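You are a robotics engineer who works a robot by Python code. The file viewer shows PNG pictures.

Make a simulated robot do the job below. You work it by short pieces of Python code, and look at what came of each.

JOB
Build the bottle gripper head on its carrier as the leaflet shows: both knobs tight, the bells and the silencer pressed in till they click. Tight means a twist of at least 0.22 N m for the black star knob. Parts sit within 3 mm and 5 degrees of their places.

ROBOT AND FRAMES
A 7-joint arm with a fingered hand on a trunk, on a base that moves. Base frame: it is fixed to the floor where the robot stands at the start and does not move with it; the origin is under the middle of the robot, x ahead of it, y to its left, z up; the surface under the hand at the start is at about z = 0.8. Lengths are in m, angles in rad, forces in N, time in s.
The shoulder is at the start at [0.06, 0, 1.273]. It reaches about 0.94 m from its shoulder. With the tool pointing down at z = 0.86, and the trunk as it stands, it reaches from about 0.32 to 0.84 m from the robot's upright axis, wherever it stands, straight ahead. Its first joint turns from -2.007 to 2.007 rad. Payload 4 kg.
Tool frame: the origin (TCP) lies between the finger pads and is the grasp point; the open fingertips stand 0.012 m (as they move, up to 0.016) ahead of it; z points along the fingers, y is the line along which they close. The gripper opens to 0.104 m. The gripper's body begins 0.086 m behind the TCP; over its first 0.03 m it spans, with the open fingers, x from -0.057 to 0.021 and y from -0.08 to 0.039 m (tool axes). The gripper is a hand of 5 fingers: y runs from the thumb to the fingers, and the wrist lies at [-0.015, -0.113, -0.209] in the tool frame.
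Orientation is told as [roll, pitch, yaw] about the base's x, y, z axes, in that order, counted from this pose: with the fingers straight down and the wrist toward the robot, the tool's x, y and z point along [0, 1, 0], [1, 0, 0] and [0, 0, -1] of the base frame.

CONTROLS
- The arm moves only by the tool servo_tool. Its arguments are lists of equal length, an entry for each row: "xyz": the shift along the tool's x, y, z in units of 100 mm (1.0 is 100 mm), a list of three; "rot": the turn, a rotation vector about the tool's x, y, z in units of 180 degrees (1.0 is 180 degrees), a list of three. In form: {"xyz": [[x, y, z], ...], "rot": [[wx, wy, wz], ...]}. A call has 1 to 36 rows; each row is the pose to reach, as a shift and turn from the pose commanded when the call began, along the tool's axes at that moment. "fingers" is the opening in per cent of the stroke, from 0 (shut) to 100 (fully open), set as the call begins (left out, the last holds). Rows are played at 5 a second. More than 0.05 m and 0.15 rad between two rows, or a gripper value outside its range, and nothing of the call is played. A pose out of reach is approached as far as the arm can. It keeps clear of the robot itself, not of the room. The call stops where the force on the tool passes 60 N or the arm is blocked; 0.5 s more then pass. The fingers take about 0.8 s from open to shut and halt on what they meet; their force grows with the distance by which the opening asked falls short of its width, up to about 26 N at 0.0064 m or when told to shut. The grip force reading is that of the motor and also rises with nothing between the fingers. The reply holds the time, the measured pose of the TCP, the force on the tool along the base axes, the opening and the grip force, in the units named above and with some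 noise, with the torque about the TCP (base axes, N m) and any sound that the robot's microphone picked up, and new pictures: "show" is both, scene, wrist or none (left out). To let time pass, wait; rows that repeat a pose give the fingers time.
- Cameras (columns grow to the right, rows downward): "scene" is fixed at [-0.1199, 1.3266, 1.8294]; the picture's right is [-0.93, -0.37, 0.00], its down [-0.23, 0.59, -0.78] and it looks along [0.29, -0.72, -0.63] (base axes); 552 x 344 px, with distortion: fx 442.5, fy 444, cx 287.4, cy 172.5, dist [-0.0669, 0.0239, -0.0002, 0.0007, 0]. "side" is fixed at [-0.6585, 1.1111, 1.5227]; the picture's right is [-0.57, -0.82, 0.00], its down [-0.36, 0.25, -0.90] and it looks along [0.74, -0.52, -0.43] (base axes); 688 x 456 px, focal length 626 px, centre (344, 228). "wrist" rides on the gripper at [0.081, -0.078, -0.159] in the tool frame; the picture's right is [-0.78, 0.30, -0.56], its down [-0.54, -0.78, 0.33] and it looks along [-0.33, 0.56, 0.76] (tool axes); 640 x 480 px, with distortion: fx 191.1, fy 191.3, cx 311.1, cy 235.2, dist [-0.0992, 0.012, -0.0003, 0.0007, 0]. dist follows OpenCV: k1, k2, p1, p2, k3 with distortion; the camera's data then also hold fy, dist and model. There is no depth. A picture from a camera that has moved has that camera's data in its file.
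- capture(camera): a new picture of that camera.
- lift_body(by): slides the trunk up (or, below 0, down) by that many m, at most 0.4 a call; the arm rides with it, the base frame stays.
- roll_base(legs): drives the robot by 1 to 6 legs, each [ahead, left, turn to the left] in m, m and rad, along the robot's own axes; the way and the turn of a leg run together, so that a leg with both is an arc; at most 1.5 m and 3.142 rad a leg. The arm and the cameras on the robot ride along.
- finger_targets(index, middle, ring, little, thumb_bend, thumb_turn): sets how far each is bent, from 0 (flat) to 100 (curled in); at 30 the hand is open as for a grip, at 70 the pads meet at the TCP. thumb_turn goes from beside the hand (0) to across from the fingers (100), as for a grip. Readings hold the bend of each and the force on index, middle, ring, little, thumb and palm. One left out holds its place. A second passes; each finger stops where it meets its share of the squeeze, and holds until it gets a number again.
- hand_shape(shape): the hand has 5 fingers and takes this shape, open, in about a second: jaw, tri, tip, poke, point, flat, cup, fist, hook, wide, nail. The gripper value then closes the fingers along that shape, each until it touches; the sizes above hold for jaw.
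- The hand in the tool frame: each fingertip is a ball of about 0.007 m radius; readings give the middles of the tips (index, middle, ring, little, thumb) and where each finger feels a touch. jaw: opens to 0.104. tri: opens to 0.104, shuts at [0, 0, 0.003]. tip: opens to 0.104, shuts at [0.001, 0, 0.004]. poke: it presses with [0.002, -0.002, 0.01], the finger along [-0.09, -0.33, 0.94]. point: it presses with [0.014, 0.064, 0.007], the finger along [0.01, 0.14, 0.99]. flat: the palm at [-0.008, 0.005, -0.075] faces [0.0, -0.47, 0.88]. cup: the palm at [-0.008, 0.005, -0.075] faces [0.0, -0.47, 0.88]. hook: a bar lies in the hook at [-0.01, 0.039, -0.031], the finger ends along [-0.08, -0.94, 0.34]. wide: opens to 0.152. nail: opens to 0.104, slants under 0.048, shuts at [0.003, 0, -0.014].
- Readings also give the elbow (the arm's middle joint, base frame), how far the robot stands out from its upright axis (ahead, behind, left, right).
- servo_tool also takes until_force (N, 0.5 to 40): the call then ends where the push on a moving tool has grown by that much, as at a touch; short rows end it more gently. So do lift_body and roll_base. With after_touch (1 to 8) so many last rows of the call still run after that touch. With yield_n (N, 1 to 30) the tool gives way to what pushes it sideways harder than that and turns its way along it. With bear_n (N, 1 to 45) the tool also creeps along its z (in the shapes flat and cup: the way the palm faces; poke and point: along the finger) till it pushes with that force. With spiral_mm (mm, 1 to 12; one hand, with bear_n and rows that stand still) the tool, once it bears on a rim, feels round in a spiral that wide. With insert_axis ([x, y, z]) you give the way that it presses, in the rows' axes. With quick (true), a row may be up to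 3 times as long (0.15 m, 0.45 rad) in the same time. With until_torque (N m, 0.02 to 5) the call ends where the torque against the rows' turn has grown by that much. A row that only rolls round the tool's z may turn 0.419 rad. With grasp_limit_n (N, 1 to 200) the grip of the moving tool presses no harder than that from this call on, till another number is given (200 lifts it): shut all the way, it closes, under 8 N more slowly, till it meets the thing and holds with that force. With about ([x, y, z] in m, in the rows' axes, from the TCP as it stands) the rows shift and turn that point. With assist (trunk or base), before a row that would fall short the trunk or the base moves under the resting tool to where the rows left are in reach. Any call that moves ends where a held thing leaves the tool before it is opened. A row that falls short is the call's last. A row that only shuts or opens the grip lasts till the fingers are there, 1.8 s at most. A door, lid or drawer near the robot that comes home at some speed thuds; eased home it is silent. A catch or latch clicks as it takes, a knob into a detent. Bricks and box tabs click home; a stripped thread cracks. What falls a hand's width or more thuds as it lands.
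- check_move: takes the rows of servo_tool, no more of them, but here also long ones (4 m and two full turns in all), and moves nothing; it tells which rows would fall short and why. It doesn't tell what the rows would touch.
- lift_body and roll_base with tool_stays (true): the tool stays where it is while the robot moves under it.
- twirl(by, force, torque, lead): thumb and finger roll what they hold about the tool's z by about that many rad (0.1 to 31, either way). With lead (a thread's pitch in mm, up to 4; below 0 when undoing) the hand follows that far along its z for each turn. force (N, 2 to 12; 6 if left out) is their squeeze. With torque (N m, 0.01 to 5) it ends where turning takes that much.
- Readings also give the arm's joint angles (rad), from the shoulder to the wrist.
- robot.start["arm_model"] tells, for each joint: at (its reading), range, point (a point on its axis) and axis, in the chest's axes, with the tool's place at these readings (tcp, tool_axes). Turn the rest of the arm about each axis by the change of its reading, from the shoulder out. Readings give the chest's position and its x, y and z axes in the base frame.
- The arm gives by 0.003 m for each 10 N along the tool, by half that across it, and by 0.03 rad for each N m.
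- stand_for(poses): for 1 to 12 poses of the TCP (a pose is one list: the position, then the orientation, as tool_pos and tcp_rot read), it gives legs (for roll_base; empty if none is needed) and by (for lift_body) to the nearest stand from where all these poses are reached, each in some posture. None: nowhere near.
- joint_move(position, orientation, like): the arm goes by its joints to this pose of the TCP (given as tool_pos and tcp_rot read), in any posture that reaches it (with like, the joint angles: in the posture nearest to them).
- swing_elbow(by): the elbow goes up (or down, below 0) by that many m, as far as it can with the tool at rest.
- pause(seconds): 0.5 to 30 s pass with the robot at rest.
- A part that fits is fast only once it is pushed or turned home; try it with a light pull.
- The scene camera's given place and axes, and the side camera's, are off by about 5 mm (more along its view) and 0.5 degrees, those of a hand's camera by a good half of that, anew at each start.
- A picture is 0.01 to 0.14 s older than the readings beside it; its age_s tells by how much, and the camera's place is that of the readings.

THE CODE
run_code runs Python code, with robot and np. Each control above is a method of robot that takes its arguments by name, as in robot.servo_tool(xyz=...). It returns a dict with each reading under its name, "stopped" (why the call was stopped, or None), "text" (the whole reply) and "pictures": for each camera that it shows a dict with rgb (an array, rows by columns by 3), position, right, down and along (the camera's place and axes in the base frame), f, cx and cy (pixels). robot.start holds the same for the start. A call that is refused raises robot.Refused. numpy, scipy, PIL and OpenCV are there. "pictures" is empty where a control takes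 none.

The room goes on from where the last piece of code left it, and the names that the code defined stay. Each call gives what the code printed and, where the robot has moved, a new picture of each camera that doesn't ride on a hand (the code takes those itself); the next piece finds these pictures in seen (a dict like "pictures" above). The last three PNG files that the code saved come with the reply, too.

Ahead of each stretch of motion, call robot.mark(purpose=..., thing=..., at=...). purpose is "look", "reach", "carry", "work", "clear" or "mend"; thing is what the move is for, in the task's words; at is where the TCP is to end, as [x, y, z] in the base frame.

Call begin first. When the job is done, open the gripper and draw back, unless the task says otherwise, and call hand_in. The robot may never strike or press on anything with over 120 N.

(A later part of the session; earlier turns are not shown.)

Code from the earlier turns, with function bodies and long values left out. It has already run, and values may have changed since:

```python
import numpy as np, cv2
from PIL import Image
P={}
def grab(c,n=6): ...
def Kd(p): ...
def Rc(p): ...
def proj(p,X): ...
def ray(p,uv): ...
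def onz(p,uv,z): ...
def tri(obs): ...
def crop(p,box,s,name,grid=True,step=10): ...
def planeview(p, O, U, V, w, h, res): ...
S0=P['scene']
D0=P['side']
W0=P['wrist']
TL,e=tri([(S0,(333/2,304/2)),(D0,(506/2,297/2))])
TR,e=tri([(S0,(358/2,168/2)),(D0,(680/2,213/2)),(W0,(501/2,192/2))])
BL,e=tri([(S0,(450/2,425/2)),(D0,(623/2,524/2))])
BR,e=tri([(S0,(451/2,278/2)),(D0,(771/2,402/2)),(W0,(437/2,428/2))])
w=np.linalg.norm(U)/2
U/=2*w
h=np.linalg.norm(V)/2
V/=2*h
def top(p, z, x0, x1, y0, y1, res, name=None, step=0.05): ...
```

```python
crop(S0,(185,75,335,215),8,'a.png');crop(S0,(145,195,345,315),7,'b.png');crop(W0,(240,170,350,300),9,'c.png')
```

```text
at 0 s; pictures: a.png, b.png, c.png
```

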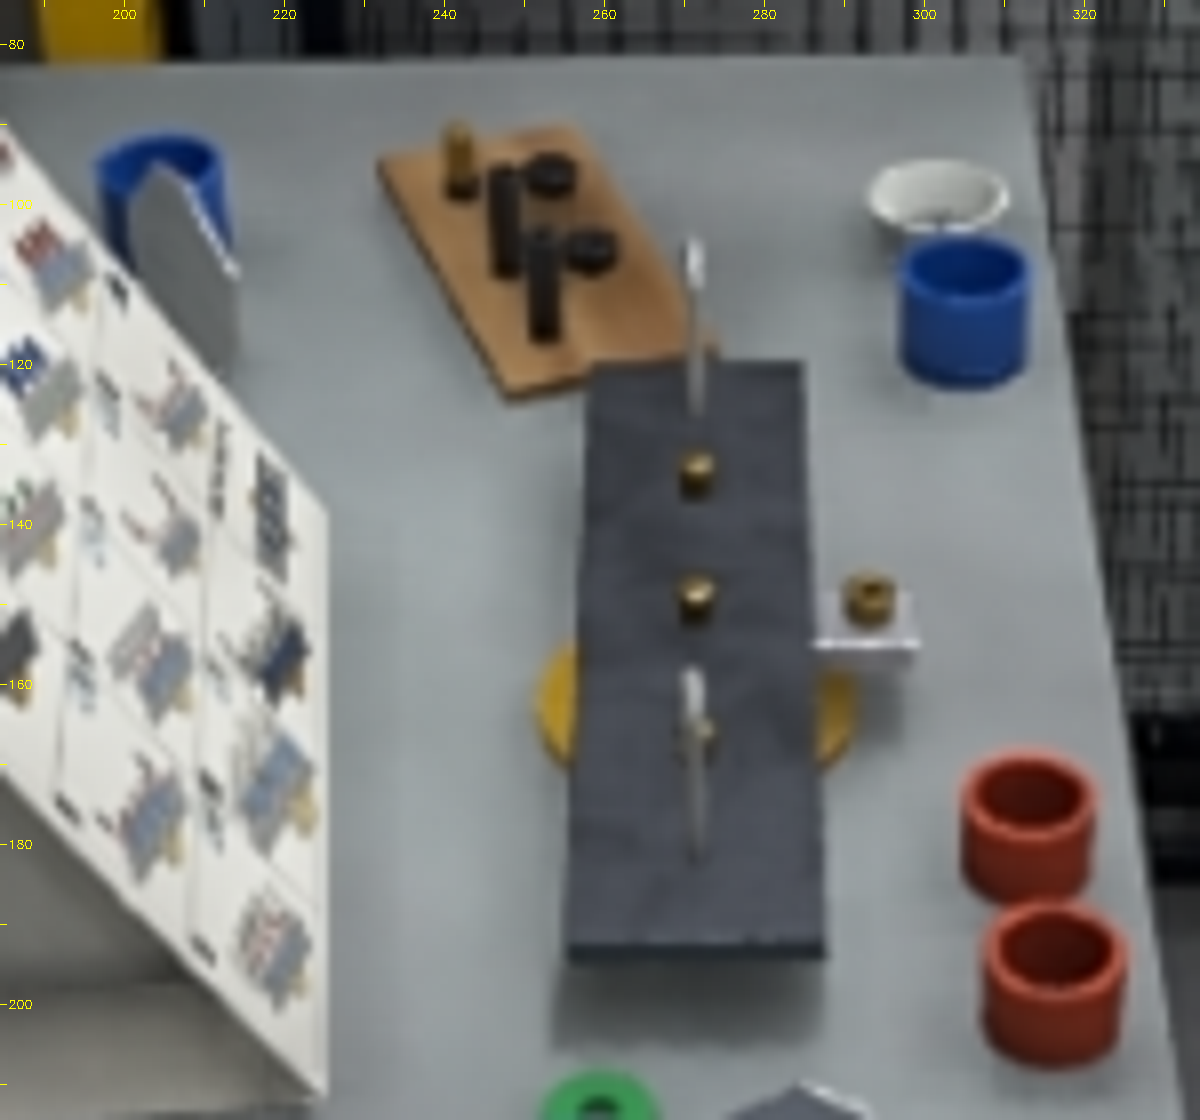

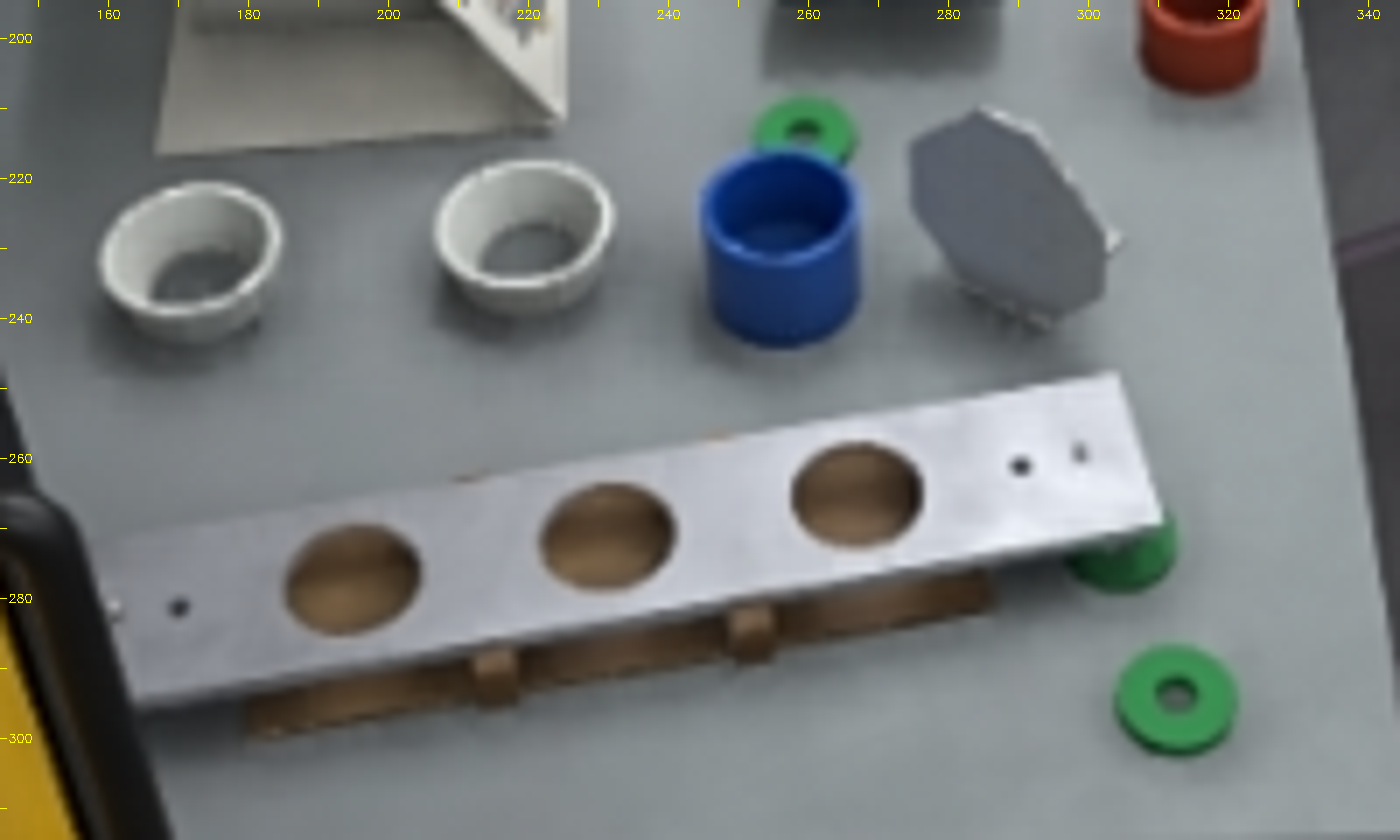

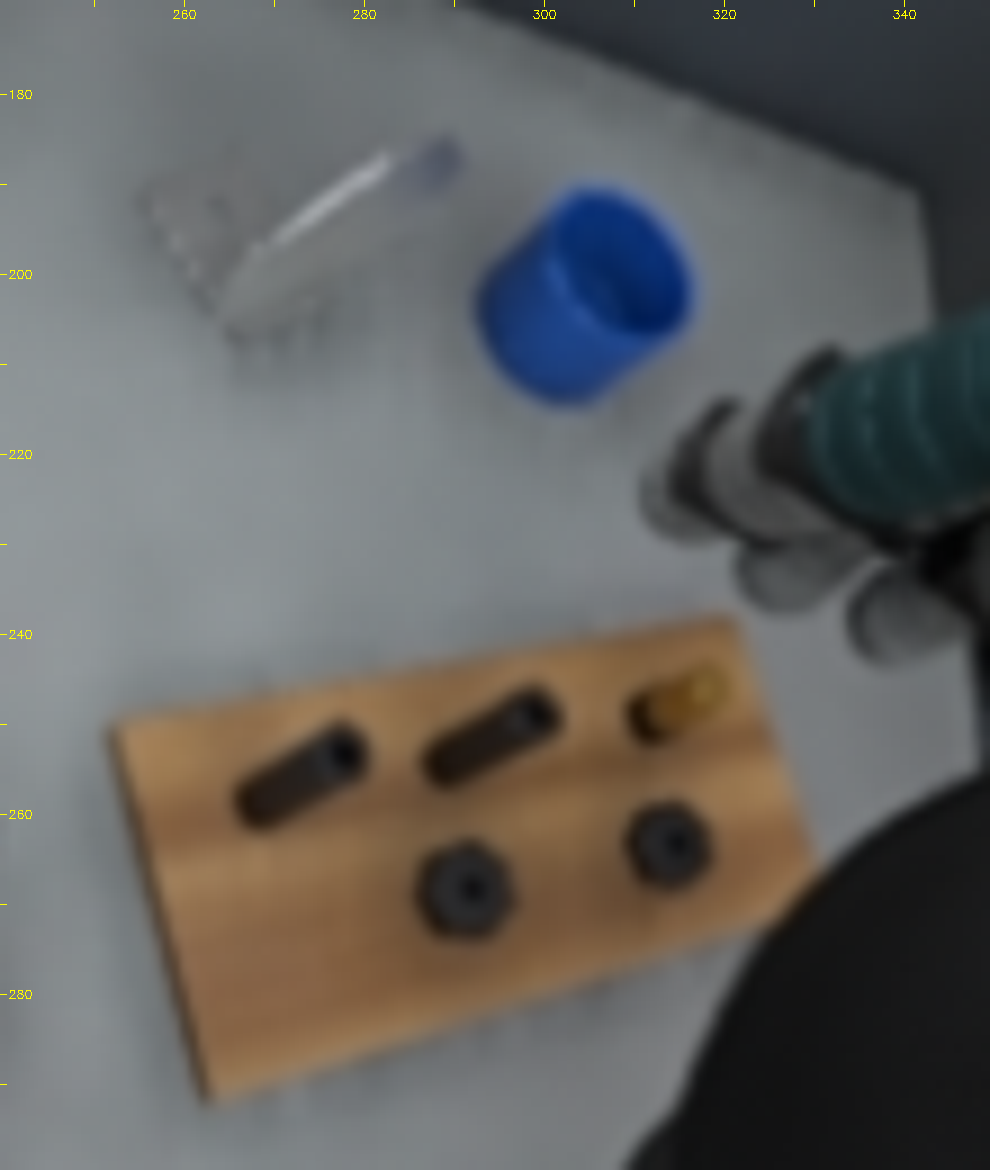

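```python
def cp(x0,y0,s): return lambda X,Y:(x0+X/s-.5,y0+Y/s-.5)
da=cp(340,130,6);db=cp(115,235,5);sa=cp(185,75,8);sb=cp(145,195,7);wa=cp(0,160,4);wb=cp(240,170,9)
OBS={
'N1':[(D0,da(374,592)),(W0,wa(198,409))],
'N2':[(D0,da(485,502)),(S0,sa(697,590)),(W0,wa(483,442))],
'N3':[(D0,da(587,420)),(S0,sa(697,465)),(W0,wa(723,469))],
'S1t':[(D0,da(300,462)),(S0,sa(693,670))],
'S1b':[(D0,da(291,693)),(S0,sa(698,853))],
'S2t':[(D0,da(662,204)),(S0,sa(693,238)),(W0,wa(892,456))],
'S2b':[(D0,da(647,404)),(S0,sa(698,413)),(W0,wa(858,487))],
'cNL':[(D0,da(105,712)),(S0,sa(568,945))],
'cNR':[(D0,da(352,785)),(S0,sa(825,943))],
'cFR':[(D0,da(796,397)),(S0,sa(803,362)),(W0,wa(940,590))],
'cFL':[(D0,da(592,348)),(S0,sa(590,365)),(W0,wa(958,403))],
'port':[(D0,da(661,546)),(S0,sa(870,588)),(W0,wa(434,627))],
'redA':[(D0,da(694,760)),(S0,sa(1029,797))],
'redB':[(D0,da(593,877)),(S0,sa(1056,948))],
'blueR':[(D0,da(1045,372)),(S0,sa(966,266)),(W0,wa(1072,755))],
'blueF':[(D0,da(337,134)),(S0,sa(160,165)),(W0,wa(1233,165))],
'whiteR':[(D0,da(1103,337)),(S0,sa(938,198)),(W0,wa(1224,720))],
'knobA':[(D0,da(705,296)),(S0,sa(590,245)),(W0,wb(470,888))],
'knobB':[(D0,da(720,238)),(S0,sa(549,170)),(W0,wb(673,843))],
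'slvA':[(D0,da(615,238)),(S0,sa(541,235)),(W0,wb(341,752))],
'slvB':[(D0,da(626,192)),(S0,sa(505,170)),(W0,wb(535,713))],
'sil':[(D0,da(634,176)),(S0,sa(458,130)),(W0,wb(708,688))],
'whiteA':[(D0,db(587,96)),(S0,sb(191,250))],
'whiteB':[(D0,db(854,166)),(S0,sb(525,224))],
'blueL':[(D0,db(1049,201)),(S0,sb(780,205))],
'gA':[(D0,db(1075,709)),(S0,sb(1176,693))],
'gC':[(D0,db(1174,210)),(S0,sb(805,131))],
'pH1':[(D0,db(329,294)),(S0,sb(179,607))],
'pH2':[(D0,db(1083,467)),(S0,sb(1021,466))],
'pB1':[(D0,db(470,326)),(S0,sb(353,579))],
'pB2':[(D0,db(691,377)),(S0,sb(608,536))],
'pB3':[(D0,db(922,430)),(S0,sb(857,494))],
'pin2':[(D0,db(1145,468)),(S0,sb(1082,447))],
'pc1':[(D0,db(1241,437)),(S0,sb(1117,372))],
'pc2':[(D0,db(1170,558)),(S0,sb(1163,521))],
'gdTop':[(D0,db(1227,138)),(S0,sb(982,108))],
'tFR':[(D0,da(1312,343)),(S0,sa(1022,57)),(W0,wa(1430,767))],
'tNR':[(D0,(709/2,843/2)),(S0,(693/2,629/2))],
'tFL':[(D0,da(280,83)),(S0,(355/2,167/2)),(W0,wa(1368,125))],
}
G={}
for k,o in OBS.items():
    X,e=tri(o);G[k]=X;print(k,np.round(X,4),e)
print('redC',onz(D0,db(122,211),G['redA'][2]),'gB',onz(D0,db(1150,578),G['gA'][2]))
```

```text
N1 [0.369  0.2221 0.8715] [array([1.2, 0.5]), array([-0.3, -1.9])]
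N2 [0.4129 0.1279 0.873 ] [array([ 0.4, -0.5]), array([1.7, 0.7]), array([ 1.3, -3.6])]
N3 [0.4524 0.0345 0.8734] [array([ 0.2, -0.3]), array([1.8, 0.6]), array([ 1. , -3.6])]
S1t [0.3567 0.2752 0.9485] [array([ 0.4, -0.5]), array([-0.2,  0.4])]
S1b [0.357  0.2751 0.8499] [array([ 0.5, -0.6]), array([-0.2,  0.5])]
S2t [ 0.4793 -0.0284  0.9552] [array([ 0.3, -1. ]), array([1.8, 1.2]), array([ 1.3, -4.1])]
S2b [ 0.4783 -0.0275  0.858 ] [array([ 0.2, -0.6]), array([1.8, 0.8]), array([ 0.9, -3.5])]
cNL [0.3844 0.3466 0.8497] [array([ 0.1, -0.1]), array([-0. ,  0.1])]
cNR [0.2866 0.3035 0.8476] [array([ 0., -0.]), array([-0.,  0.])]
cFR [ 0.449 -0.094  0.856] [array([ 0.4, -0.7]), array([1.7, 0.7]), array([ 0.6, -3.6])]
cFL [ 0.5483 -0.054   0.8549] [array([-0.9, -0.1]), array([2.1, 0.6]), array([ 1.3, -2.6])]
port [0.3398 0.0966 0.873 ] [array([ 0.4, -0.8]), array([1.7, 0.6]), array([ 1.3, -4.1])]
redA [0.2433 0.1682 0.8358] [array([ 0.1, -0.1]), array([-0. ,  0.1])]
redB [0.2    0.2596 0.8355] [array([ 0.4, -0.5]), array([-0.1,  0.4])]
blueR [ 0.3978 -0.2016  0.8628] [array([ 0.1, -1.5]), array([2.2, 0.9]), array([ 0.3, -4.1])]
blueF [ 0.8578 -0.1537  0.8519] [array([-0.1,  1. ]), array([2. , 1.1]), array([ 1.8, -3.1])]
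whiteR [ 0.4509 -0.3075  0.8373] [array([-0.1, -1. ]), array([2.3, 0.5]), array([ 0. , -3.8])]
knobA [ 0.6162 -0.1999  0.828 ] [array([-0. , -0.3]), array([2., 1.]), array([ 1. , -2.9])]
knobB [ 0.6725 -0.2665  0.8278] [array([ 0.2, -0.2]), array([1.9, 1. ]), array([ 1., -3.])]
slvA [ 0.6102 -0.1275  0.8758] [array([-0.1, -0.1]), array([1.9, 0.9]), array([ 1.1, -3. ])]
slvB [ 0.6571 -0.1797  0.876 ] [array([ 0.2, -0.3]), array([1.7, 1.2]), array([ 1.2, -2.8])]
sil [ 0.7204 -0.2477  0.8522] [array([ 0.3, -0.1]), array([1.7, 1.3]), array([ 1.2, -2.8])]
whiteA [0.5636 0.5808 0.8283] [array([ 0.1, -0.2]), array([-0.1,  0.2])]
whiteB [0.4333 0.5111 0.8282] [array([ 0.2, -0.2]), array([-0.1,  0.2])]
blueL [0.3218 0.4784 0.8518] [array([ 0.2, -0.2]), array([-0.1,  0.2])]
gA [0.0866 0.6218 0.8028] [array([ 0.5, -0.6]), array([-0.1,  0.5])]
gC [0.3524 0.3902 0.8043] [array([ 0.4, -0.5]), array([-0.2,  0.4])]
pH1 [0.4594 0.7493 0.8311] [array([ 0.2, -0.2]), array([-0.1,  0.2])]
pH2 [0.1775 0.5575 0.8287] [array([ 0.3, -0.4]), array([-0.1,  0.3])]
pB1 [0.4026 0.711  0.8309] [array([ 0.1, -0.2]), array([-0.1,  0.1])]
pB2 [0.3188 0.6528 0.8293] [array([ 0.2, -0.2]), array([-0.1,  0.2])]
pB3 [0.2344 0.5955 0.8286] [array([ 0.3, -0.3]), array([-0.1,  0.2])]
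pin2 [0.156  0.5435 0.8349] [array([ 0.3, -0.3]), array([-0.1,  0.3])]
pc1 [0.1578 0.4964 0.8299] [array([ 0.4, -0.5]), array([-0.1,  0.4])]
pc2 [0.1143 0.5609 0.8259] [array([ 0.5, -0.5]), array([-0.1,  0.4])]
gdTop [0.24   0.4444 0.909 ] [array([ 0.3, -0.3]), array([-0.1,  0.3])]
tFR [ 0.4883 -0.5509  0.7836] [array([ 4.6, -6. ]), array([1.3, 3.3]), array([-2. , -4.9])]
tNR [-0.0178  0.642   0.7881] [array([ 0.6, -0.7]), array([-0.1,  0.5])]
tFL [ 1.1137 -0.3128  0.7828] [array([-1.3,  1.1]), array([1.9, 0.9]), array([ 1.8, -1.6])]
redC [0.56852662 0.80023886 0.8357831 ] gB [0.13321054 0.55780839 0.80275825]
at 0 s; pictures: none, as the robot has not moved
```

```python
r=robot.capture(camera='wrist');print(r.keys());print(r['text'])
A=[]
for i in range(12):
    r=robot.capture(camera='wrist');p=r['pictures']['wrist']
    A.append(np.r_[p['position'],p['right'],p['along'],r.get('tool_pos',[0,0,0]),r.get('tcp_rot',[0,0,0])])
A=np.array(A);print(A.mean(0).round(4));print(A.std(0).round(5))
from scipy.spatial.transform import Rotation as Rot, Slerp
R0=np.array([[0,1,0],[1,0,0],[0,0,-1.]]).T
def Rt(rpy): return Rot.from_euler('xyz',rpy).as_matrix()@R0
def rpy_of(R): return Rot.from_matrix(R@R0.T).as_euler('xyz')
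st=robot.start
tp=np.array(st['tool_pos']);R=Rt(st['tcp_rot'])
tips=tp+np.array(st['fingertips'])@R.T
def marks(p,pts,box,s,name,col=(255,0,0),a=None):
    if a is None: a=crop(p,box,s,name)
    for q in proj(p,pts):
        cv2.circle(a,(int((q[0]-box[0]+.5)*s),int((q[1]-box[1]+.5)*s)),3,col,-1)
    Image.fromarray(a).save(name); return a
pts=np.vstack([tips,tp,tp+R@[-0.015,-0.113,-0.209]])
marks(D0,pts,(440,0,560,110),9,'a.png');marks(S0,pts,(245,0,335,65),12,'b.png');marks(W0,pts,(260,180,480,380),5,'c.png');
```

```text
dict_keys(['stopped', 'text', 'taken', 'pictures'])
taken
[ 0.3873 -0.0048  1.3186  0.2967 -0.7749  0.5581  0.5556 -0.3353 -0.7609
  0.      0.      0.      0.      0.      0.    ]
[0. 0. 0. 0. 0. 0. 0. 0. 0. 0. 0. 0. 0. 0. 0.]
at 0 s; pictures: a.png, b.png, c.png
```

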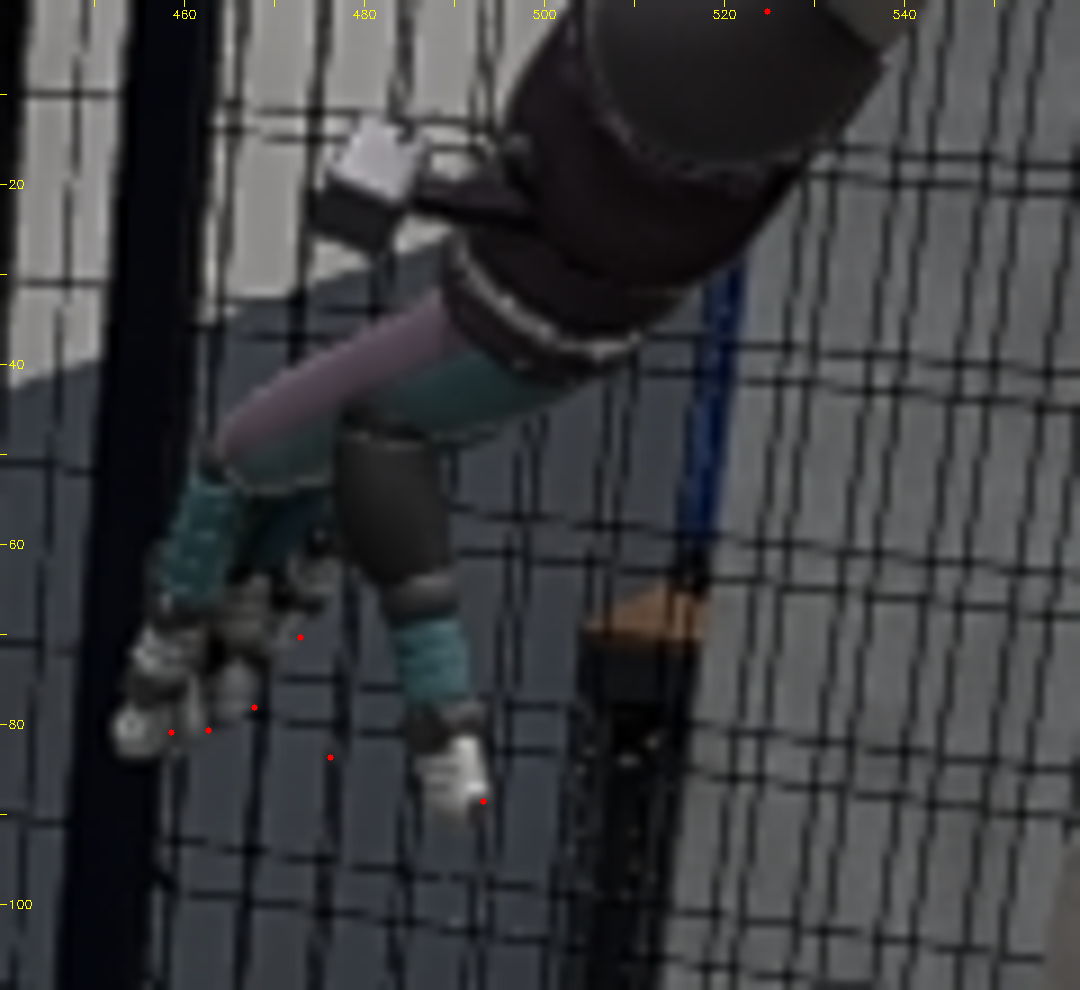

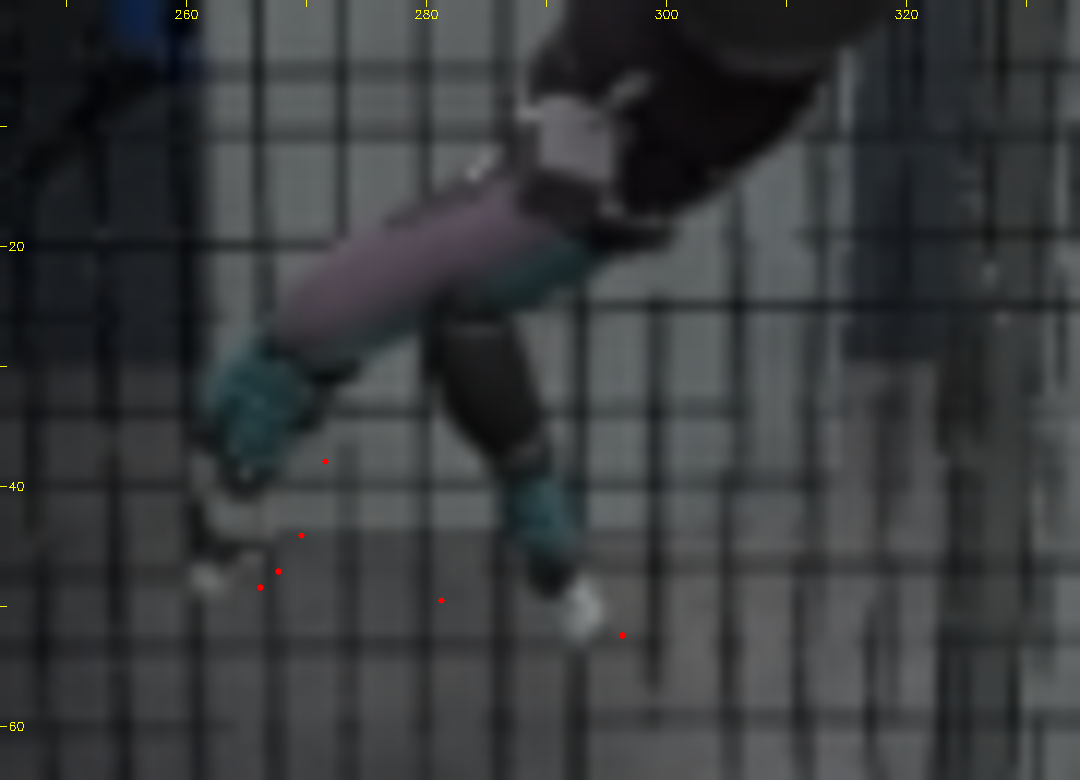

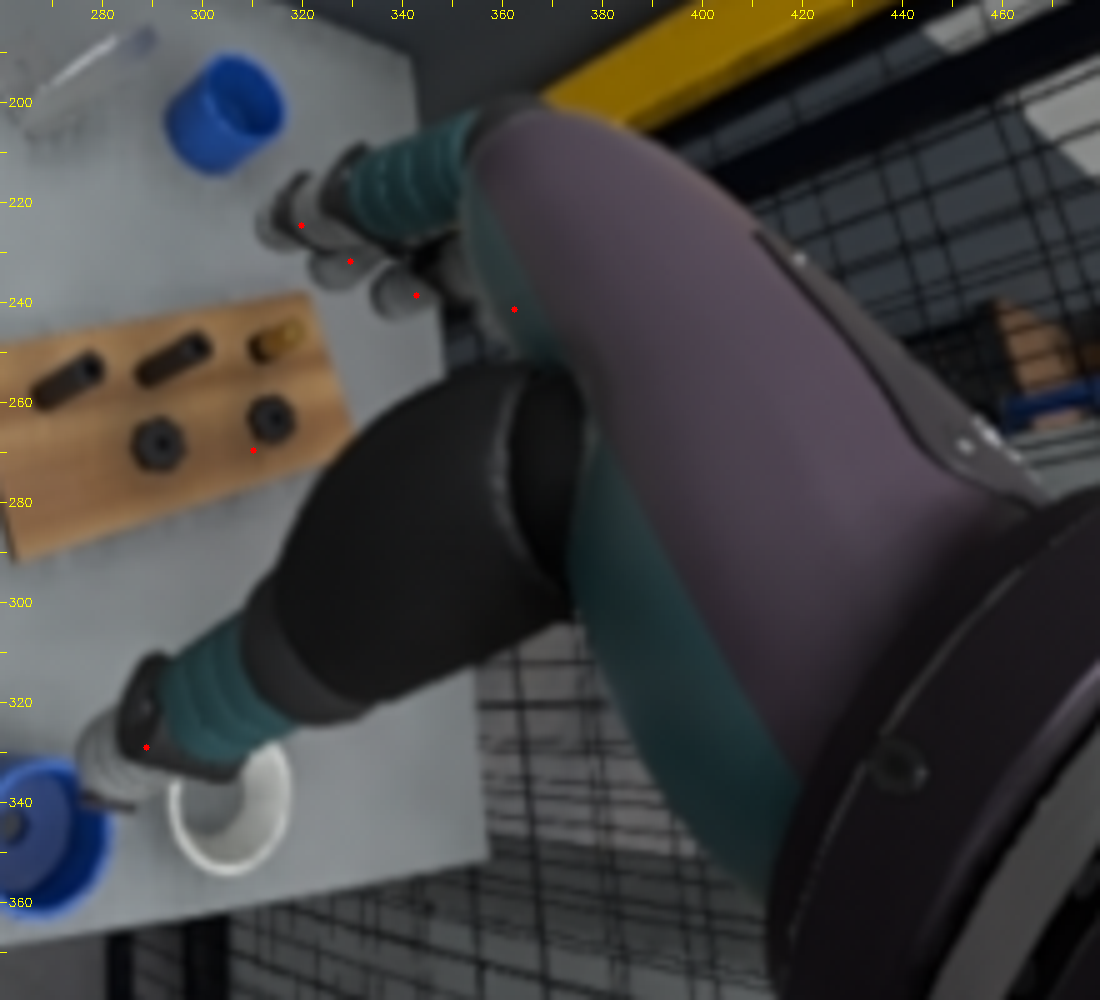

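```python
import time, pickle
TH=np.radians(23.0); EA=np.array([np.cos(TH),np.sin(TH),0]); EB=np.array([-np.sin(TH),np.cos(TH),0]); EZ=np.array([0,0,1.])
def AB(a,b,z): return a*EA+b*EB+z*EZ
def ab(X): X=np.array(X); return np.round([X@EA,X@EB,X[2]],4)
def Ry(yaw_deg,roll=0,pitch=0):
    # yaw about z after roll/pitch in the hand's own heading frame
    return Rt([np.radians(roll),np.radians(pitch),np.radians(yaw_deg)])
class St: pass
C=St(); C.p=np.array(st['tool_pos']); C.R=Rt([0,0,0]); C.last=st; C.mount=[]; C.log=[]
def rows_for(poses,p0=None,Rr=None):
    p0=C.p if p0 is None else p0; Rr=C.R if Rr is None else Rr
    xyz=[(Rr.T@(np.array(p)-p0)/0.1).tolist() for p,R in poses]
    rot=[(Rot.from_matrix(Rr.T@R).as_rotvec()/np.pi).tolist() for p,R in poses]
    return xyz,rot
def path(wps,v=0.04,w=0.125,blend=0.05,acc=0.015,vend=None):
    # wps: list of (p,R); rounded corners, eased speed, one pose per row
    Ps=[C.p]+[np.array(p,float) for p,R in wps]; Rs=[C.R]+[R for p,R in wps]
    L=[max(np.linalg.norm(Ps[i+1]-Ps[i]),Rot.from_matrix(Rs[i].T@Rs[i+1]).magnitude()*v/w,1e-6) for i in range(len(Ps)-1)]
    s=np.r_[0,np.cumsum(L)]; sl=Slerp(s,Rot.from_matrix(np.array(Rs))); Ps=np.array(Ps)
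    def lin(u):
        u=np.clip(u,0,s[-1]); return np.array([np.interp(u,s,Ps[:,k]) for k in range(3)]),sl([u])[0]
    def at(u):
        for i in range(1,len(s)-1):
            b=min(blend,L[i-1]/2,L[i]/2)
            if abs(u-s[i])<b:
                t=(u-s[i]+b)/(2*b); (pa,ra),(pb,rb),(pc,rc)=lin(s[i]-b),lin(s[i]),lin(s[i]+b)
                p=(1-t)**2*pa+2*t*(1-t)*pb+t*t*pc
                rv=(1-t)**2*(rb.inv()*ra).as_rotvec()+t*t*(rb.inv()*rc).as_rotvec()
                return p,(rb*Rot.from_rotvec(rv)).as_matrix()
        p,r=lin(u); return p,r.as_matrix()
    n=1
    while True:
        sp=np.array([min(v,acc*(i+1),(vend or acc)+acc*(n-1-i)) for i in range(n)])
        if sp.sum()>=s[-1]-1e-9: break
        n+=1
    us=np.cumsum(sp)*s[-1]/sp.sum()
    return [at(u) for u in us]
def brief(r):
    ks=['t','tool_pos','tcp_rot','force','wrist_torque','gripper_width','finger_force','finger forces']
    print({k:(np.round(r[k],4).tolist()) for k in ks if k in r},'STOP:',r['stopped'])
    extra=[l for l in r['text'].split('\n') if l.split(':')[0] not in ks+['shape','bend','fingertips','joint angles','elbow','trunk travel left (down, up)','robot x, y, heading','stands out','chest position','chest axes']]
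    if extra: print('   ',extra)
def note(r):
    C.last=r; C.log.append({k:v for k,v in r.items() if k!='pictures'})
    p=robot.capture(camera='wrist')['pictures']['wrist']; C.cam=p
    R=Rt(r['tcp_rot']); tp=np.array(r['tool_pos'])
    C.mount.append((R.T@(p['position']-tp),Rot.from_matrix(R.T@Rc(p).T)))
def mount():
    return np.median([m[0] for m in C.mount],0),Rot.concatenate([m[1] for m in C.mount]).mean().as_matrix()
def toolpose(p=None):
    p=p or C.cam; mp,mR=mount(); R=Rc(p).T@mR.T; return p['position']-R@mp,R
def sync():
    C.p,C.R=toolpose()
def play(poses,quiet=False,**kw):
    r=None
    for i in range(0,len(poses),36):
        ch=poses[i:i+36]; xyz,rot=rows_for(ch)
        r=robot.servo_tool(xyz=xyz,rot=rot,**kw); note(r); kw.pop('fingers',None)
        if r['stopped'] or any(k in kw for k in ('bear_n','yield_n','spiral_mm')):
            sync(); break
        C.p,C.R=np.array(ch[-1][0]),ch[-1][1]
    if not quiet: brief(r)
    return r
def go(wps,v=0.04,w=0.125,blend=0.05,acc=0.015,vend=None,**kw): return play(path(wps,v,w,blend,acc,vend),**kw)
def check(wps):
    xyz,rot=rows_for(wps); r=robot.check_move(xyz=xyz,rot=rot); return r['text']
C.cam=W0; C.mount.append((Rt(st['tcp_rot']).T@(W0['position']-C.p),Rot.from_matrix(Rt(st['tcp_rot']).T@Rc(W0).T)))
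G['redC']=np.array([0.5685,0.8002,0.836]);G['gB']=np.array([0.1332,0.5578,0.803])
for k in ['gA','gB','gC','N1','N2','N3','blueL','blueR','blueF','redA','redB','redC','pB2','whiteA','whiteR','sil','port']:
    X=G[k]; az=np.degrees(np.arctan2(X[1],X[0])); yaw=23 if k[0]=='N' or k=='port' else az
    print(k,ab(X),round(az),check([(X+[0,0,0.15],Ry(yaw)),(X,Ry(yaw))]))
```

```text
gA [0.3227 0.5385 0.8028] 82 every row is in reach
fingertips at the last pose, as now bent (base frame): [[0.088, 0.68, 0.8], [0.104, 0.679, 0.799], [0.121, 0.676, 0.803], [0.136, 0.672, 0.822], [0.077, 0.563, 0.801]]
gB [0.3406 0.4614 0.803 ] 77 every row is in reach
fingertips at the last pose, as now bent (base frame): [[0.14, 0.616, 0.8], [0.156, 0.613, 0.799], [0.173, 0.609, 0.803], [0.187, 0.603, 0.822], [0.118, 0.5, 0.801]]
gC [0.4769 0.2215 0.8043] 48 every row is in reach
fingertips at the last pose, as now bent (base frame): [[0.386, 0.437, 0.801], [0.399, 0.427, 0.8], [0.412, 0.415, 0.804], [0.421, 0.404, 0.823], [0.312, 0.346, 0.802]]
N1 [0.4265 0.0602 0.8715] 31 every row is in reach
fingertips at the last pose, as now bent (base frame): [[0.419, 0.25, 0.869], [0.426, 0.235, 0.868], [0.433, 0.219, 0.872], [0.437, 0.205, 0.891], [0.314, 0.199, 0.87]]
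N2 [ 0.4301 -0.0436  0.873 ] 17 every row is in reach
fingertips at the last pose, as now bent (base frame): [[0.463, 0.156, 0.87], [0.47, 0.141, 0.869], [0.477, 0.125, 0.873], [0.481, 0.111, 0.892], [0.357, 0.105, 0.871]]
N3 [ 0.4299 -0.145   0.8734] 4 every row is in reach
fingertips at the last pose, as now bent (base frame): [[0.502, 0.063, 0.871], [0.51, 0.047, 0.87], [0.517, 0.032, 0.874], [0.521, 0.017, 0.893], [0.397, 0.011, 0.872]]
blueL [0.4832 0.3146 0.8518] 56 every row is in reach
fingertips at the last pose, as now bent (base frame): [[0.348, 0.53, 0.849], [0.363, 0.521, 0.848], [0.377, 0.512, 0.852], [0.388, 0.502, 0.871], [0.288, 0.429, 0.85]]
blueR [ 0.2874 -0.341   0.8628] -27 every row is in reach
fingertips at the last pose, as now bent (base frame): [[0.451, -0.222, 0.86], [0.444, -0.238, 0.859], [0.437, -0.253, 0.863], [0.428, -0.266, 0.882], [0.344, -0.175, 0.861]]
blueF [ 0.7295 -0.4766  0.8519] -10 would fall short: row 2 (row 2: joint 4 at its end (1 is at the shoulder); short by 0.14 m and 0.0 rad; the last pose is in reach with the trunk moved by -0.15 m; with assist the robot looks for a place from which the rows are in reach)
fingertips at the last pose, as now bent (base frame): [[0.915, -0.158, 0.849], [0.913, -0.175, 0.848], [0.91, -0.192, 0.852], [0.905, -0.206, 0.871], [0.799, -0.143, 0.85]]
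redA [0.2897 0.0597 0.8358] 35 would fall short: row 1, 2 (row 1: joint 4 at its end (1 is at the shoulder); short by 0.143 m and 0.227 rad; the last pose is in reach with the trunk moved by 0.05 m; with assist the robot looks for a place from which the rows are in reach)
fingertips at the last pose, as now bent (base frame): [[0.286, 0.206, 0.833], [0.297, 0.193, 0.832], [0.307, 0.179, 0.836], [0.314, 0.165, 0.855], [0.194, 0.135, 0.834]]
redB [0.2855 0.1608 0.8355] 52 would fall short: row 1, 2 (row 1: joint 4 at its end (1 is at the shoulder); short by 0.201 m and 0.384 rad; the last pose is in reach with the trunk moved by 0.05 m; with assist the robot looks for a place from which the rows are in reach)
fingertips at the last pose, as now bent (base frame): [[0.23, 0.309, 0.833], [0.244, 0.3, 0.832], [0.257, 0.289, 0.836], [0.268, 0.279, 0.855], [0.163, 0.213, 0.834]]
redC [0.836  0.5145 0.836 ] 55 would fall short: row 1, 2 (row 1: joint 4 at its end (1 is at the shoulder); short by 0.157 m and 0.175 rad; no clear posture reaches the last pose from here; it does with the base 0.141 m ahead and 0.141 to the left and the trunk moved by -0.15; with assist the robot looks for a place from which the rows are in reach)
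fingertips at the last pose, as now bent (base frame): [[0.596, 0.851, 0.833], [0.61, 0.842, 0.832], [0.624, 0.832, 0.836], [0.635, 0.822, 0.855], [0.533, 0.752, 0.834]]
pB2 [0.5485 0.4764 0.8293] 64 every row is in reach
fingertips at the last pose, as now bent (base frame): [[0.338, 0.708, 0.826], [0.353, 0.701, 0.825], [0.369, 0.694, 0.829], [0.381, 0.685, 0.848], [0.292, 0.6, 0.827]]
whiteA [0.7457 0.3144 0.8283] 46 every row is in reach
fingertips at the last pose, as now bent (base frame): [[0.599, 0.627, 0.825], [0.611, 0.616, 0.824], [0.624, 0.604, 0.828], [0.633, 0.592, 0.847], [0.521, 0.538, 0.826]]
whiteR [ 0.2949 -0.4592  0.8373] -34 every row is in reach
fingertips at the last pose, as now bent (base frame): [[0.501, -0.335, 0.835], [0.492, -0.35, 0.834], [0.483, -0.364, 0.838], [0.473, -0.375, 0.857], [0.401, -0.274, 0.836]]
sil [ 0.5663 -0.5095  0.8522] -19 every row is in reach
fingertips at the last pose, as now bent (base frame): [[0.776, -0.261, 0.849], [0.772, -0.277, 0.848], [0.766, -0.293, 0.852], [0.759, -0.307, 0.871], [0.664, -0.228, 0.85]]
port [ 0.3505 -0.0439  0.873 ] 16 every row is in reach
fingertips at the last pose, as now bent (base frame): [[0.39, 0.125, 0.87], [0.397, 0.11, 0.869], [0.404, 0.094, 0.873], [0.408, 0.079, 0.892], [0.284, 0.074, 0.871]]
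at 0 s; pictures: scene, side
```

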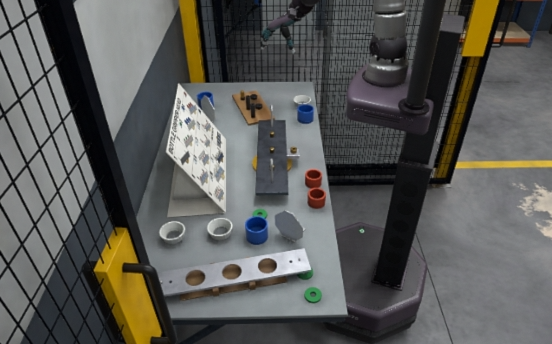

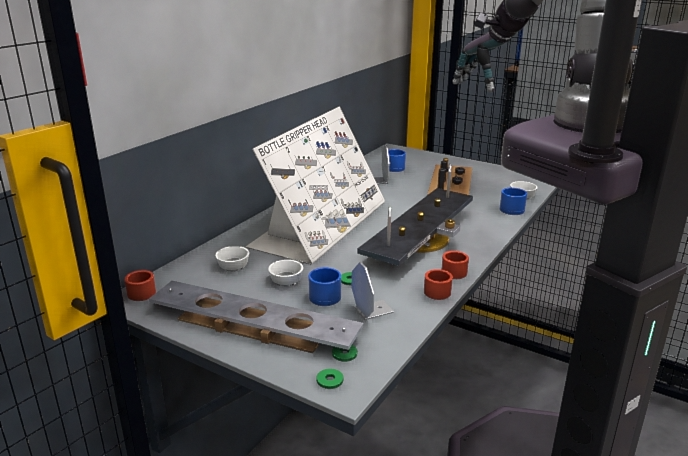

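```python
V={}
def snap(name,n=6,fixed=True):
    V[name]={'w':grab('wrist',n),'r':{k:v for k,v in C.last.items() if k!='pictures'}}
    if fixed: V[name]['s']=grab('scene',n); V[name]['d']=grab('side',n)
    return V[name]['w']
V['v0']={'w':W0,'s':S0,'d':D0,'r':{k:v for k,v in st.items() if k!='pictures'}}
def show(p,name,s=2):
    im=Image.fromarray(p['rgb']); im.resize((im.width*s,im.height*s),Image.BICUBIC).save(name)
robot.mark(purpose='reach',thing='green gasket',at=[0.087,0.622,0.81])
r=robot.hand_shape(shape='tri');note(r);print(r['text'])
print(check([(AB(0.42,-0.08,1.03),Ry(15)),(AB(0.40,0.2,0.99),Ry(40)),(AB(0.33,0.52,0.89),Ry(60))]))
r=go([(AB(0.42,-0.08,1.03),Ry(15))]);print(toolpose()[0],C.p,rpy_of(toolpose()[1]))
show(snap('v1'),'a.png')
```

```text
t: 0.9
tool_pos: [0.4669, -0.0869, 1.1606]
tcp_rot: [-0.003, 0.001, -0.002]
force: [0.4, 0.4, -0.4]
wrist_torque: [-0.01, 0.02, 0.01]
gripper_width: 0.102
finger_force: 0.0
shape: tri
bend: [31.0, 30.0, 92.0, 92.0, 30.0, 97.0]
finger forces: [0.1, 0.0, 0.0, 0.0, 0.1, 0.0]
fingertips: [[0.0079, 0.0582, 0.0028], [-0.0089, 0.0585, 0.0041], [-0.0252, -0.0083, -0.05], [-0.036, -0.0093, -0.0548], [0.0, -0.0589, 0.0015]]
joint angles: [0.705, 0.192, 0.401, 2.176, 0.627, 0.213, -0.911]
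elbow: [0.1094, -0.045, 1.6146]
trunk travel left (down, up): [-0.853, 0.137]
robot x, y, heading: [-0.0051, -0.0008, 0.003]
stands out: [0.543, 0.276, 0.276, 0.276]
chest position: [0.0016, 0.0001, 1.2735]
chest axes: [[1.0, 0.0, -0.0008], [0.0, 1.0, -0.0003], [0.0008, 0.0003, 1.0]]
every row is in reach
fingertips at the last pose, as now bent (base frame): [[0.122, 0.662, 0.887], [0.137, 0.654, 0.886], [0.117, 0.588, 0.94], [0.126, 0.581, 0.945], [0.07, 0.557, 0.888]]
{'t': 3.6, 'tool_pos': [0.4177, 0.0911, 1.0283], 'tcp_rot': [-0.005, 0.004, 0.259], 'force': [-1.0, 0.5, -0.3], 'wrist_torque': [0.02, -0.03, -0.02], 'gripper_width': 0.102, 'finger_force': 0.1, 'finger forces': [0.0, 0.0, 0.0, 0.0, 0.0, 0.0]} STOP: None
    ["joints allow a turn about the tool's z of: [5.934, -4.189]"]
[0.42026157 0.09078086 1.02956419] [0.41787053 0.09046669 1.03      ] [-0.00457814  0.00435208  0.25705519]
at 4 s; pictures: scene, side, a.png
```

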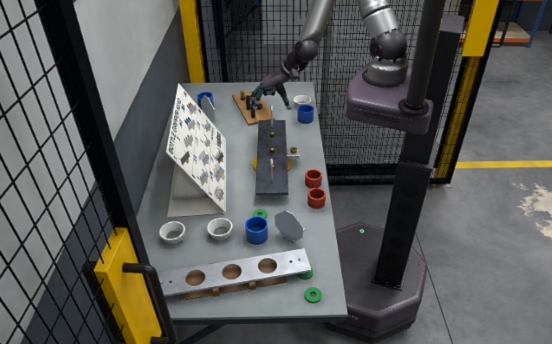

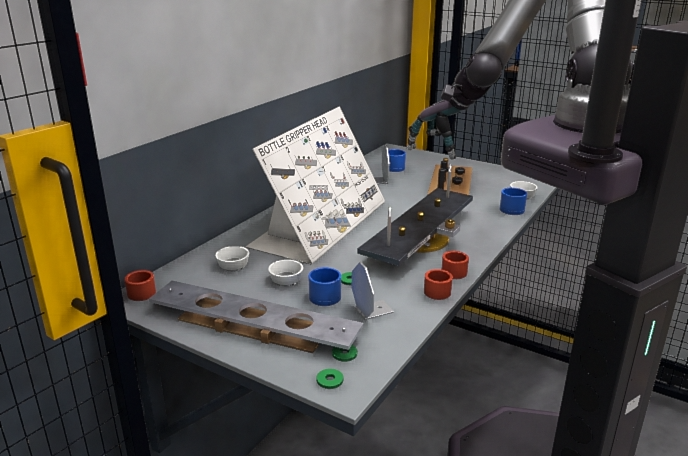

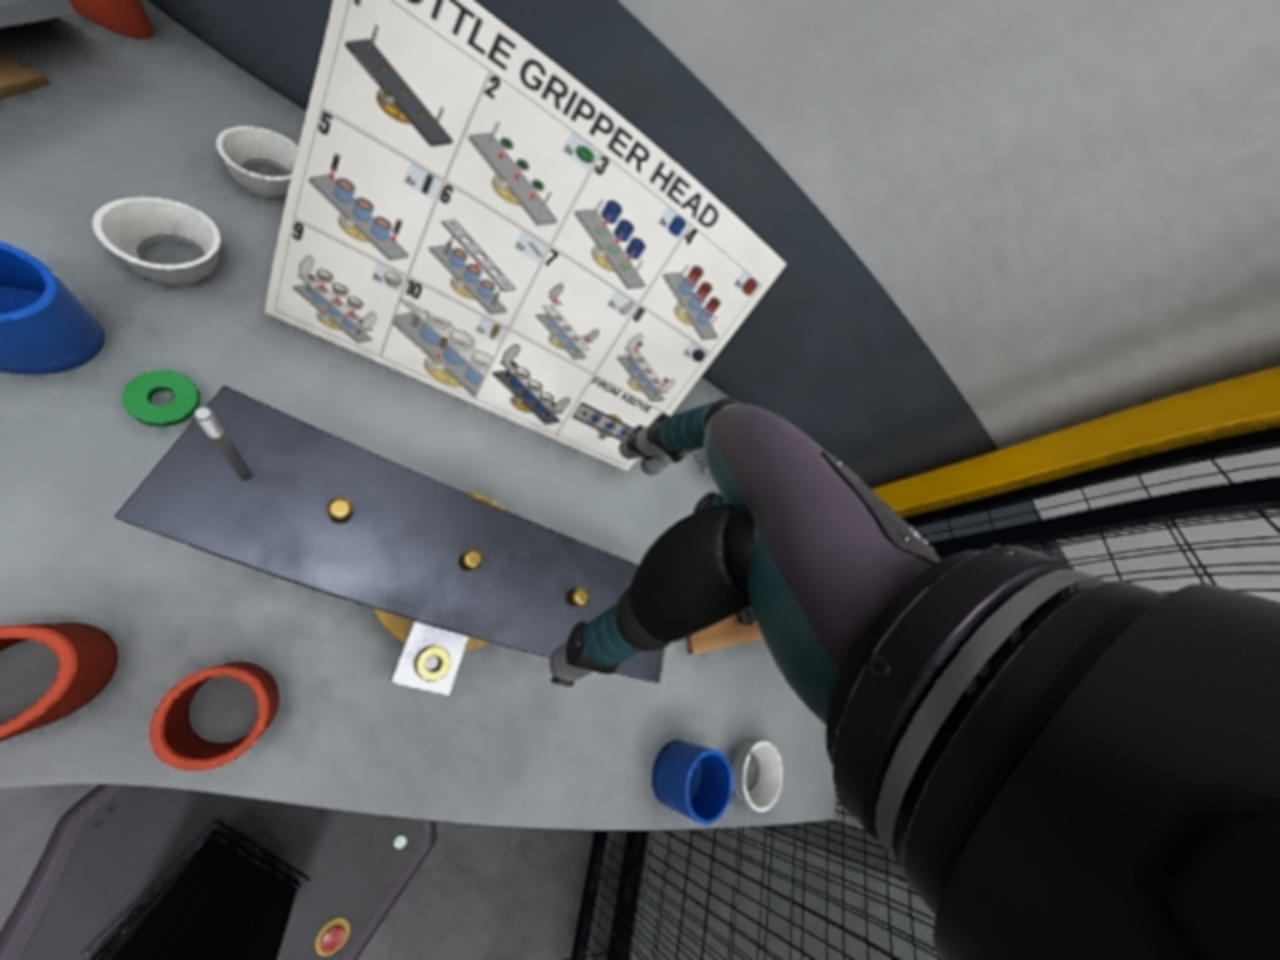

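```python
r=go([(AB(0.39,0.22,0.99),Ry(42))]);print(toolpose()[0],C.p,rpy_of(toolpose()[1]))
show(snap('v2'),'a.png')
r=go([(AB(0.36,0.40,0.96),Ry(54)),(AB(0.325,0.535,0.865),Ry(60))]);print(toolpose()[0],C.p,rpy_of(toolpose()[1]))
show(snap('v3'),'b.png')
for m in C.mount: print(m[0].round(4),m[1].as_rotvec().round(4))
```

```text
{'t': 6.1, 'tool_pos': [0.2735, 0.3563, 0.9909], 'tcp_rot': [-0.002, 0.004, 0.736], 'force': [0.7, -0.2, 0.0], 'wrist_torque': [0.04, 0.0, 0.0], 'gripper_width': 0.102, 'finger_force': 0.2, 'finger forces': [0.0, 0.0, 0.0, 0.0, 0.0, 0.1]} STOP: None
    ["joints allow a turn about the tool's z of: [5.76, -4.189]"]
[0.27294225 0.35564682 0.98967222] [0.27303604 0.35489621 0.99      ] [-0.00201969  0.00326009  0.73302168]
{'t': 8.7, 'tool_pos': [0.0897, 0.6209, 0.866], 'tcp_rot': [0.001, 0.005, 1.049], 'force': [0.3, 0.0, -0.4], 'wrist_torque': [0.01, -0.03, -0.01], 'gripper_width': 0.102, 'finger_force': 0.0, 'finger forces': [0.1, 0.0, 0.0, 0.1, 0.1, 0.0]} STOP: None
    ["joints allow a turn about the tool's z of: [1.571, -0.698]"]
[0.09046524 0.62095622 0.86757232] [0.09012292 0.61945771 0.865     ] [0.00144966 0.00433572 1.0487023 ]
[ 0.0819 -0.0798 -0.1581] [-0.6738  0.6726  2.5038]
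[ 0.0816 -0.0796 -0.1584] [-0.6718  0.6723  2.505 ]
[ 0.0807 -0.077  -0.1597] [-0.6733  0.6715  2.5075]
[ 0.0818 -0.0804 -0.1569] [-0.6753  0.6727  2.5089]
[ 0.0809 -0.0793 -0.1599] [-0.6734  0.6735  2.5068]
at 9 s; pictures: scene, side, a.png, b.png
```

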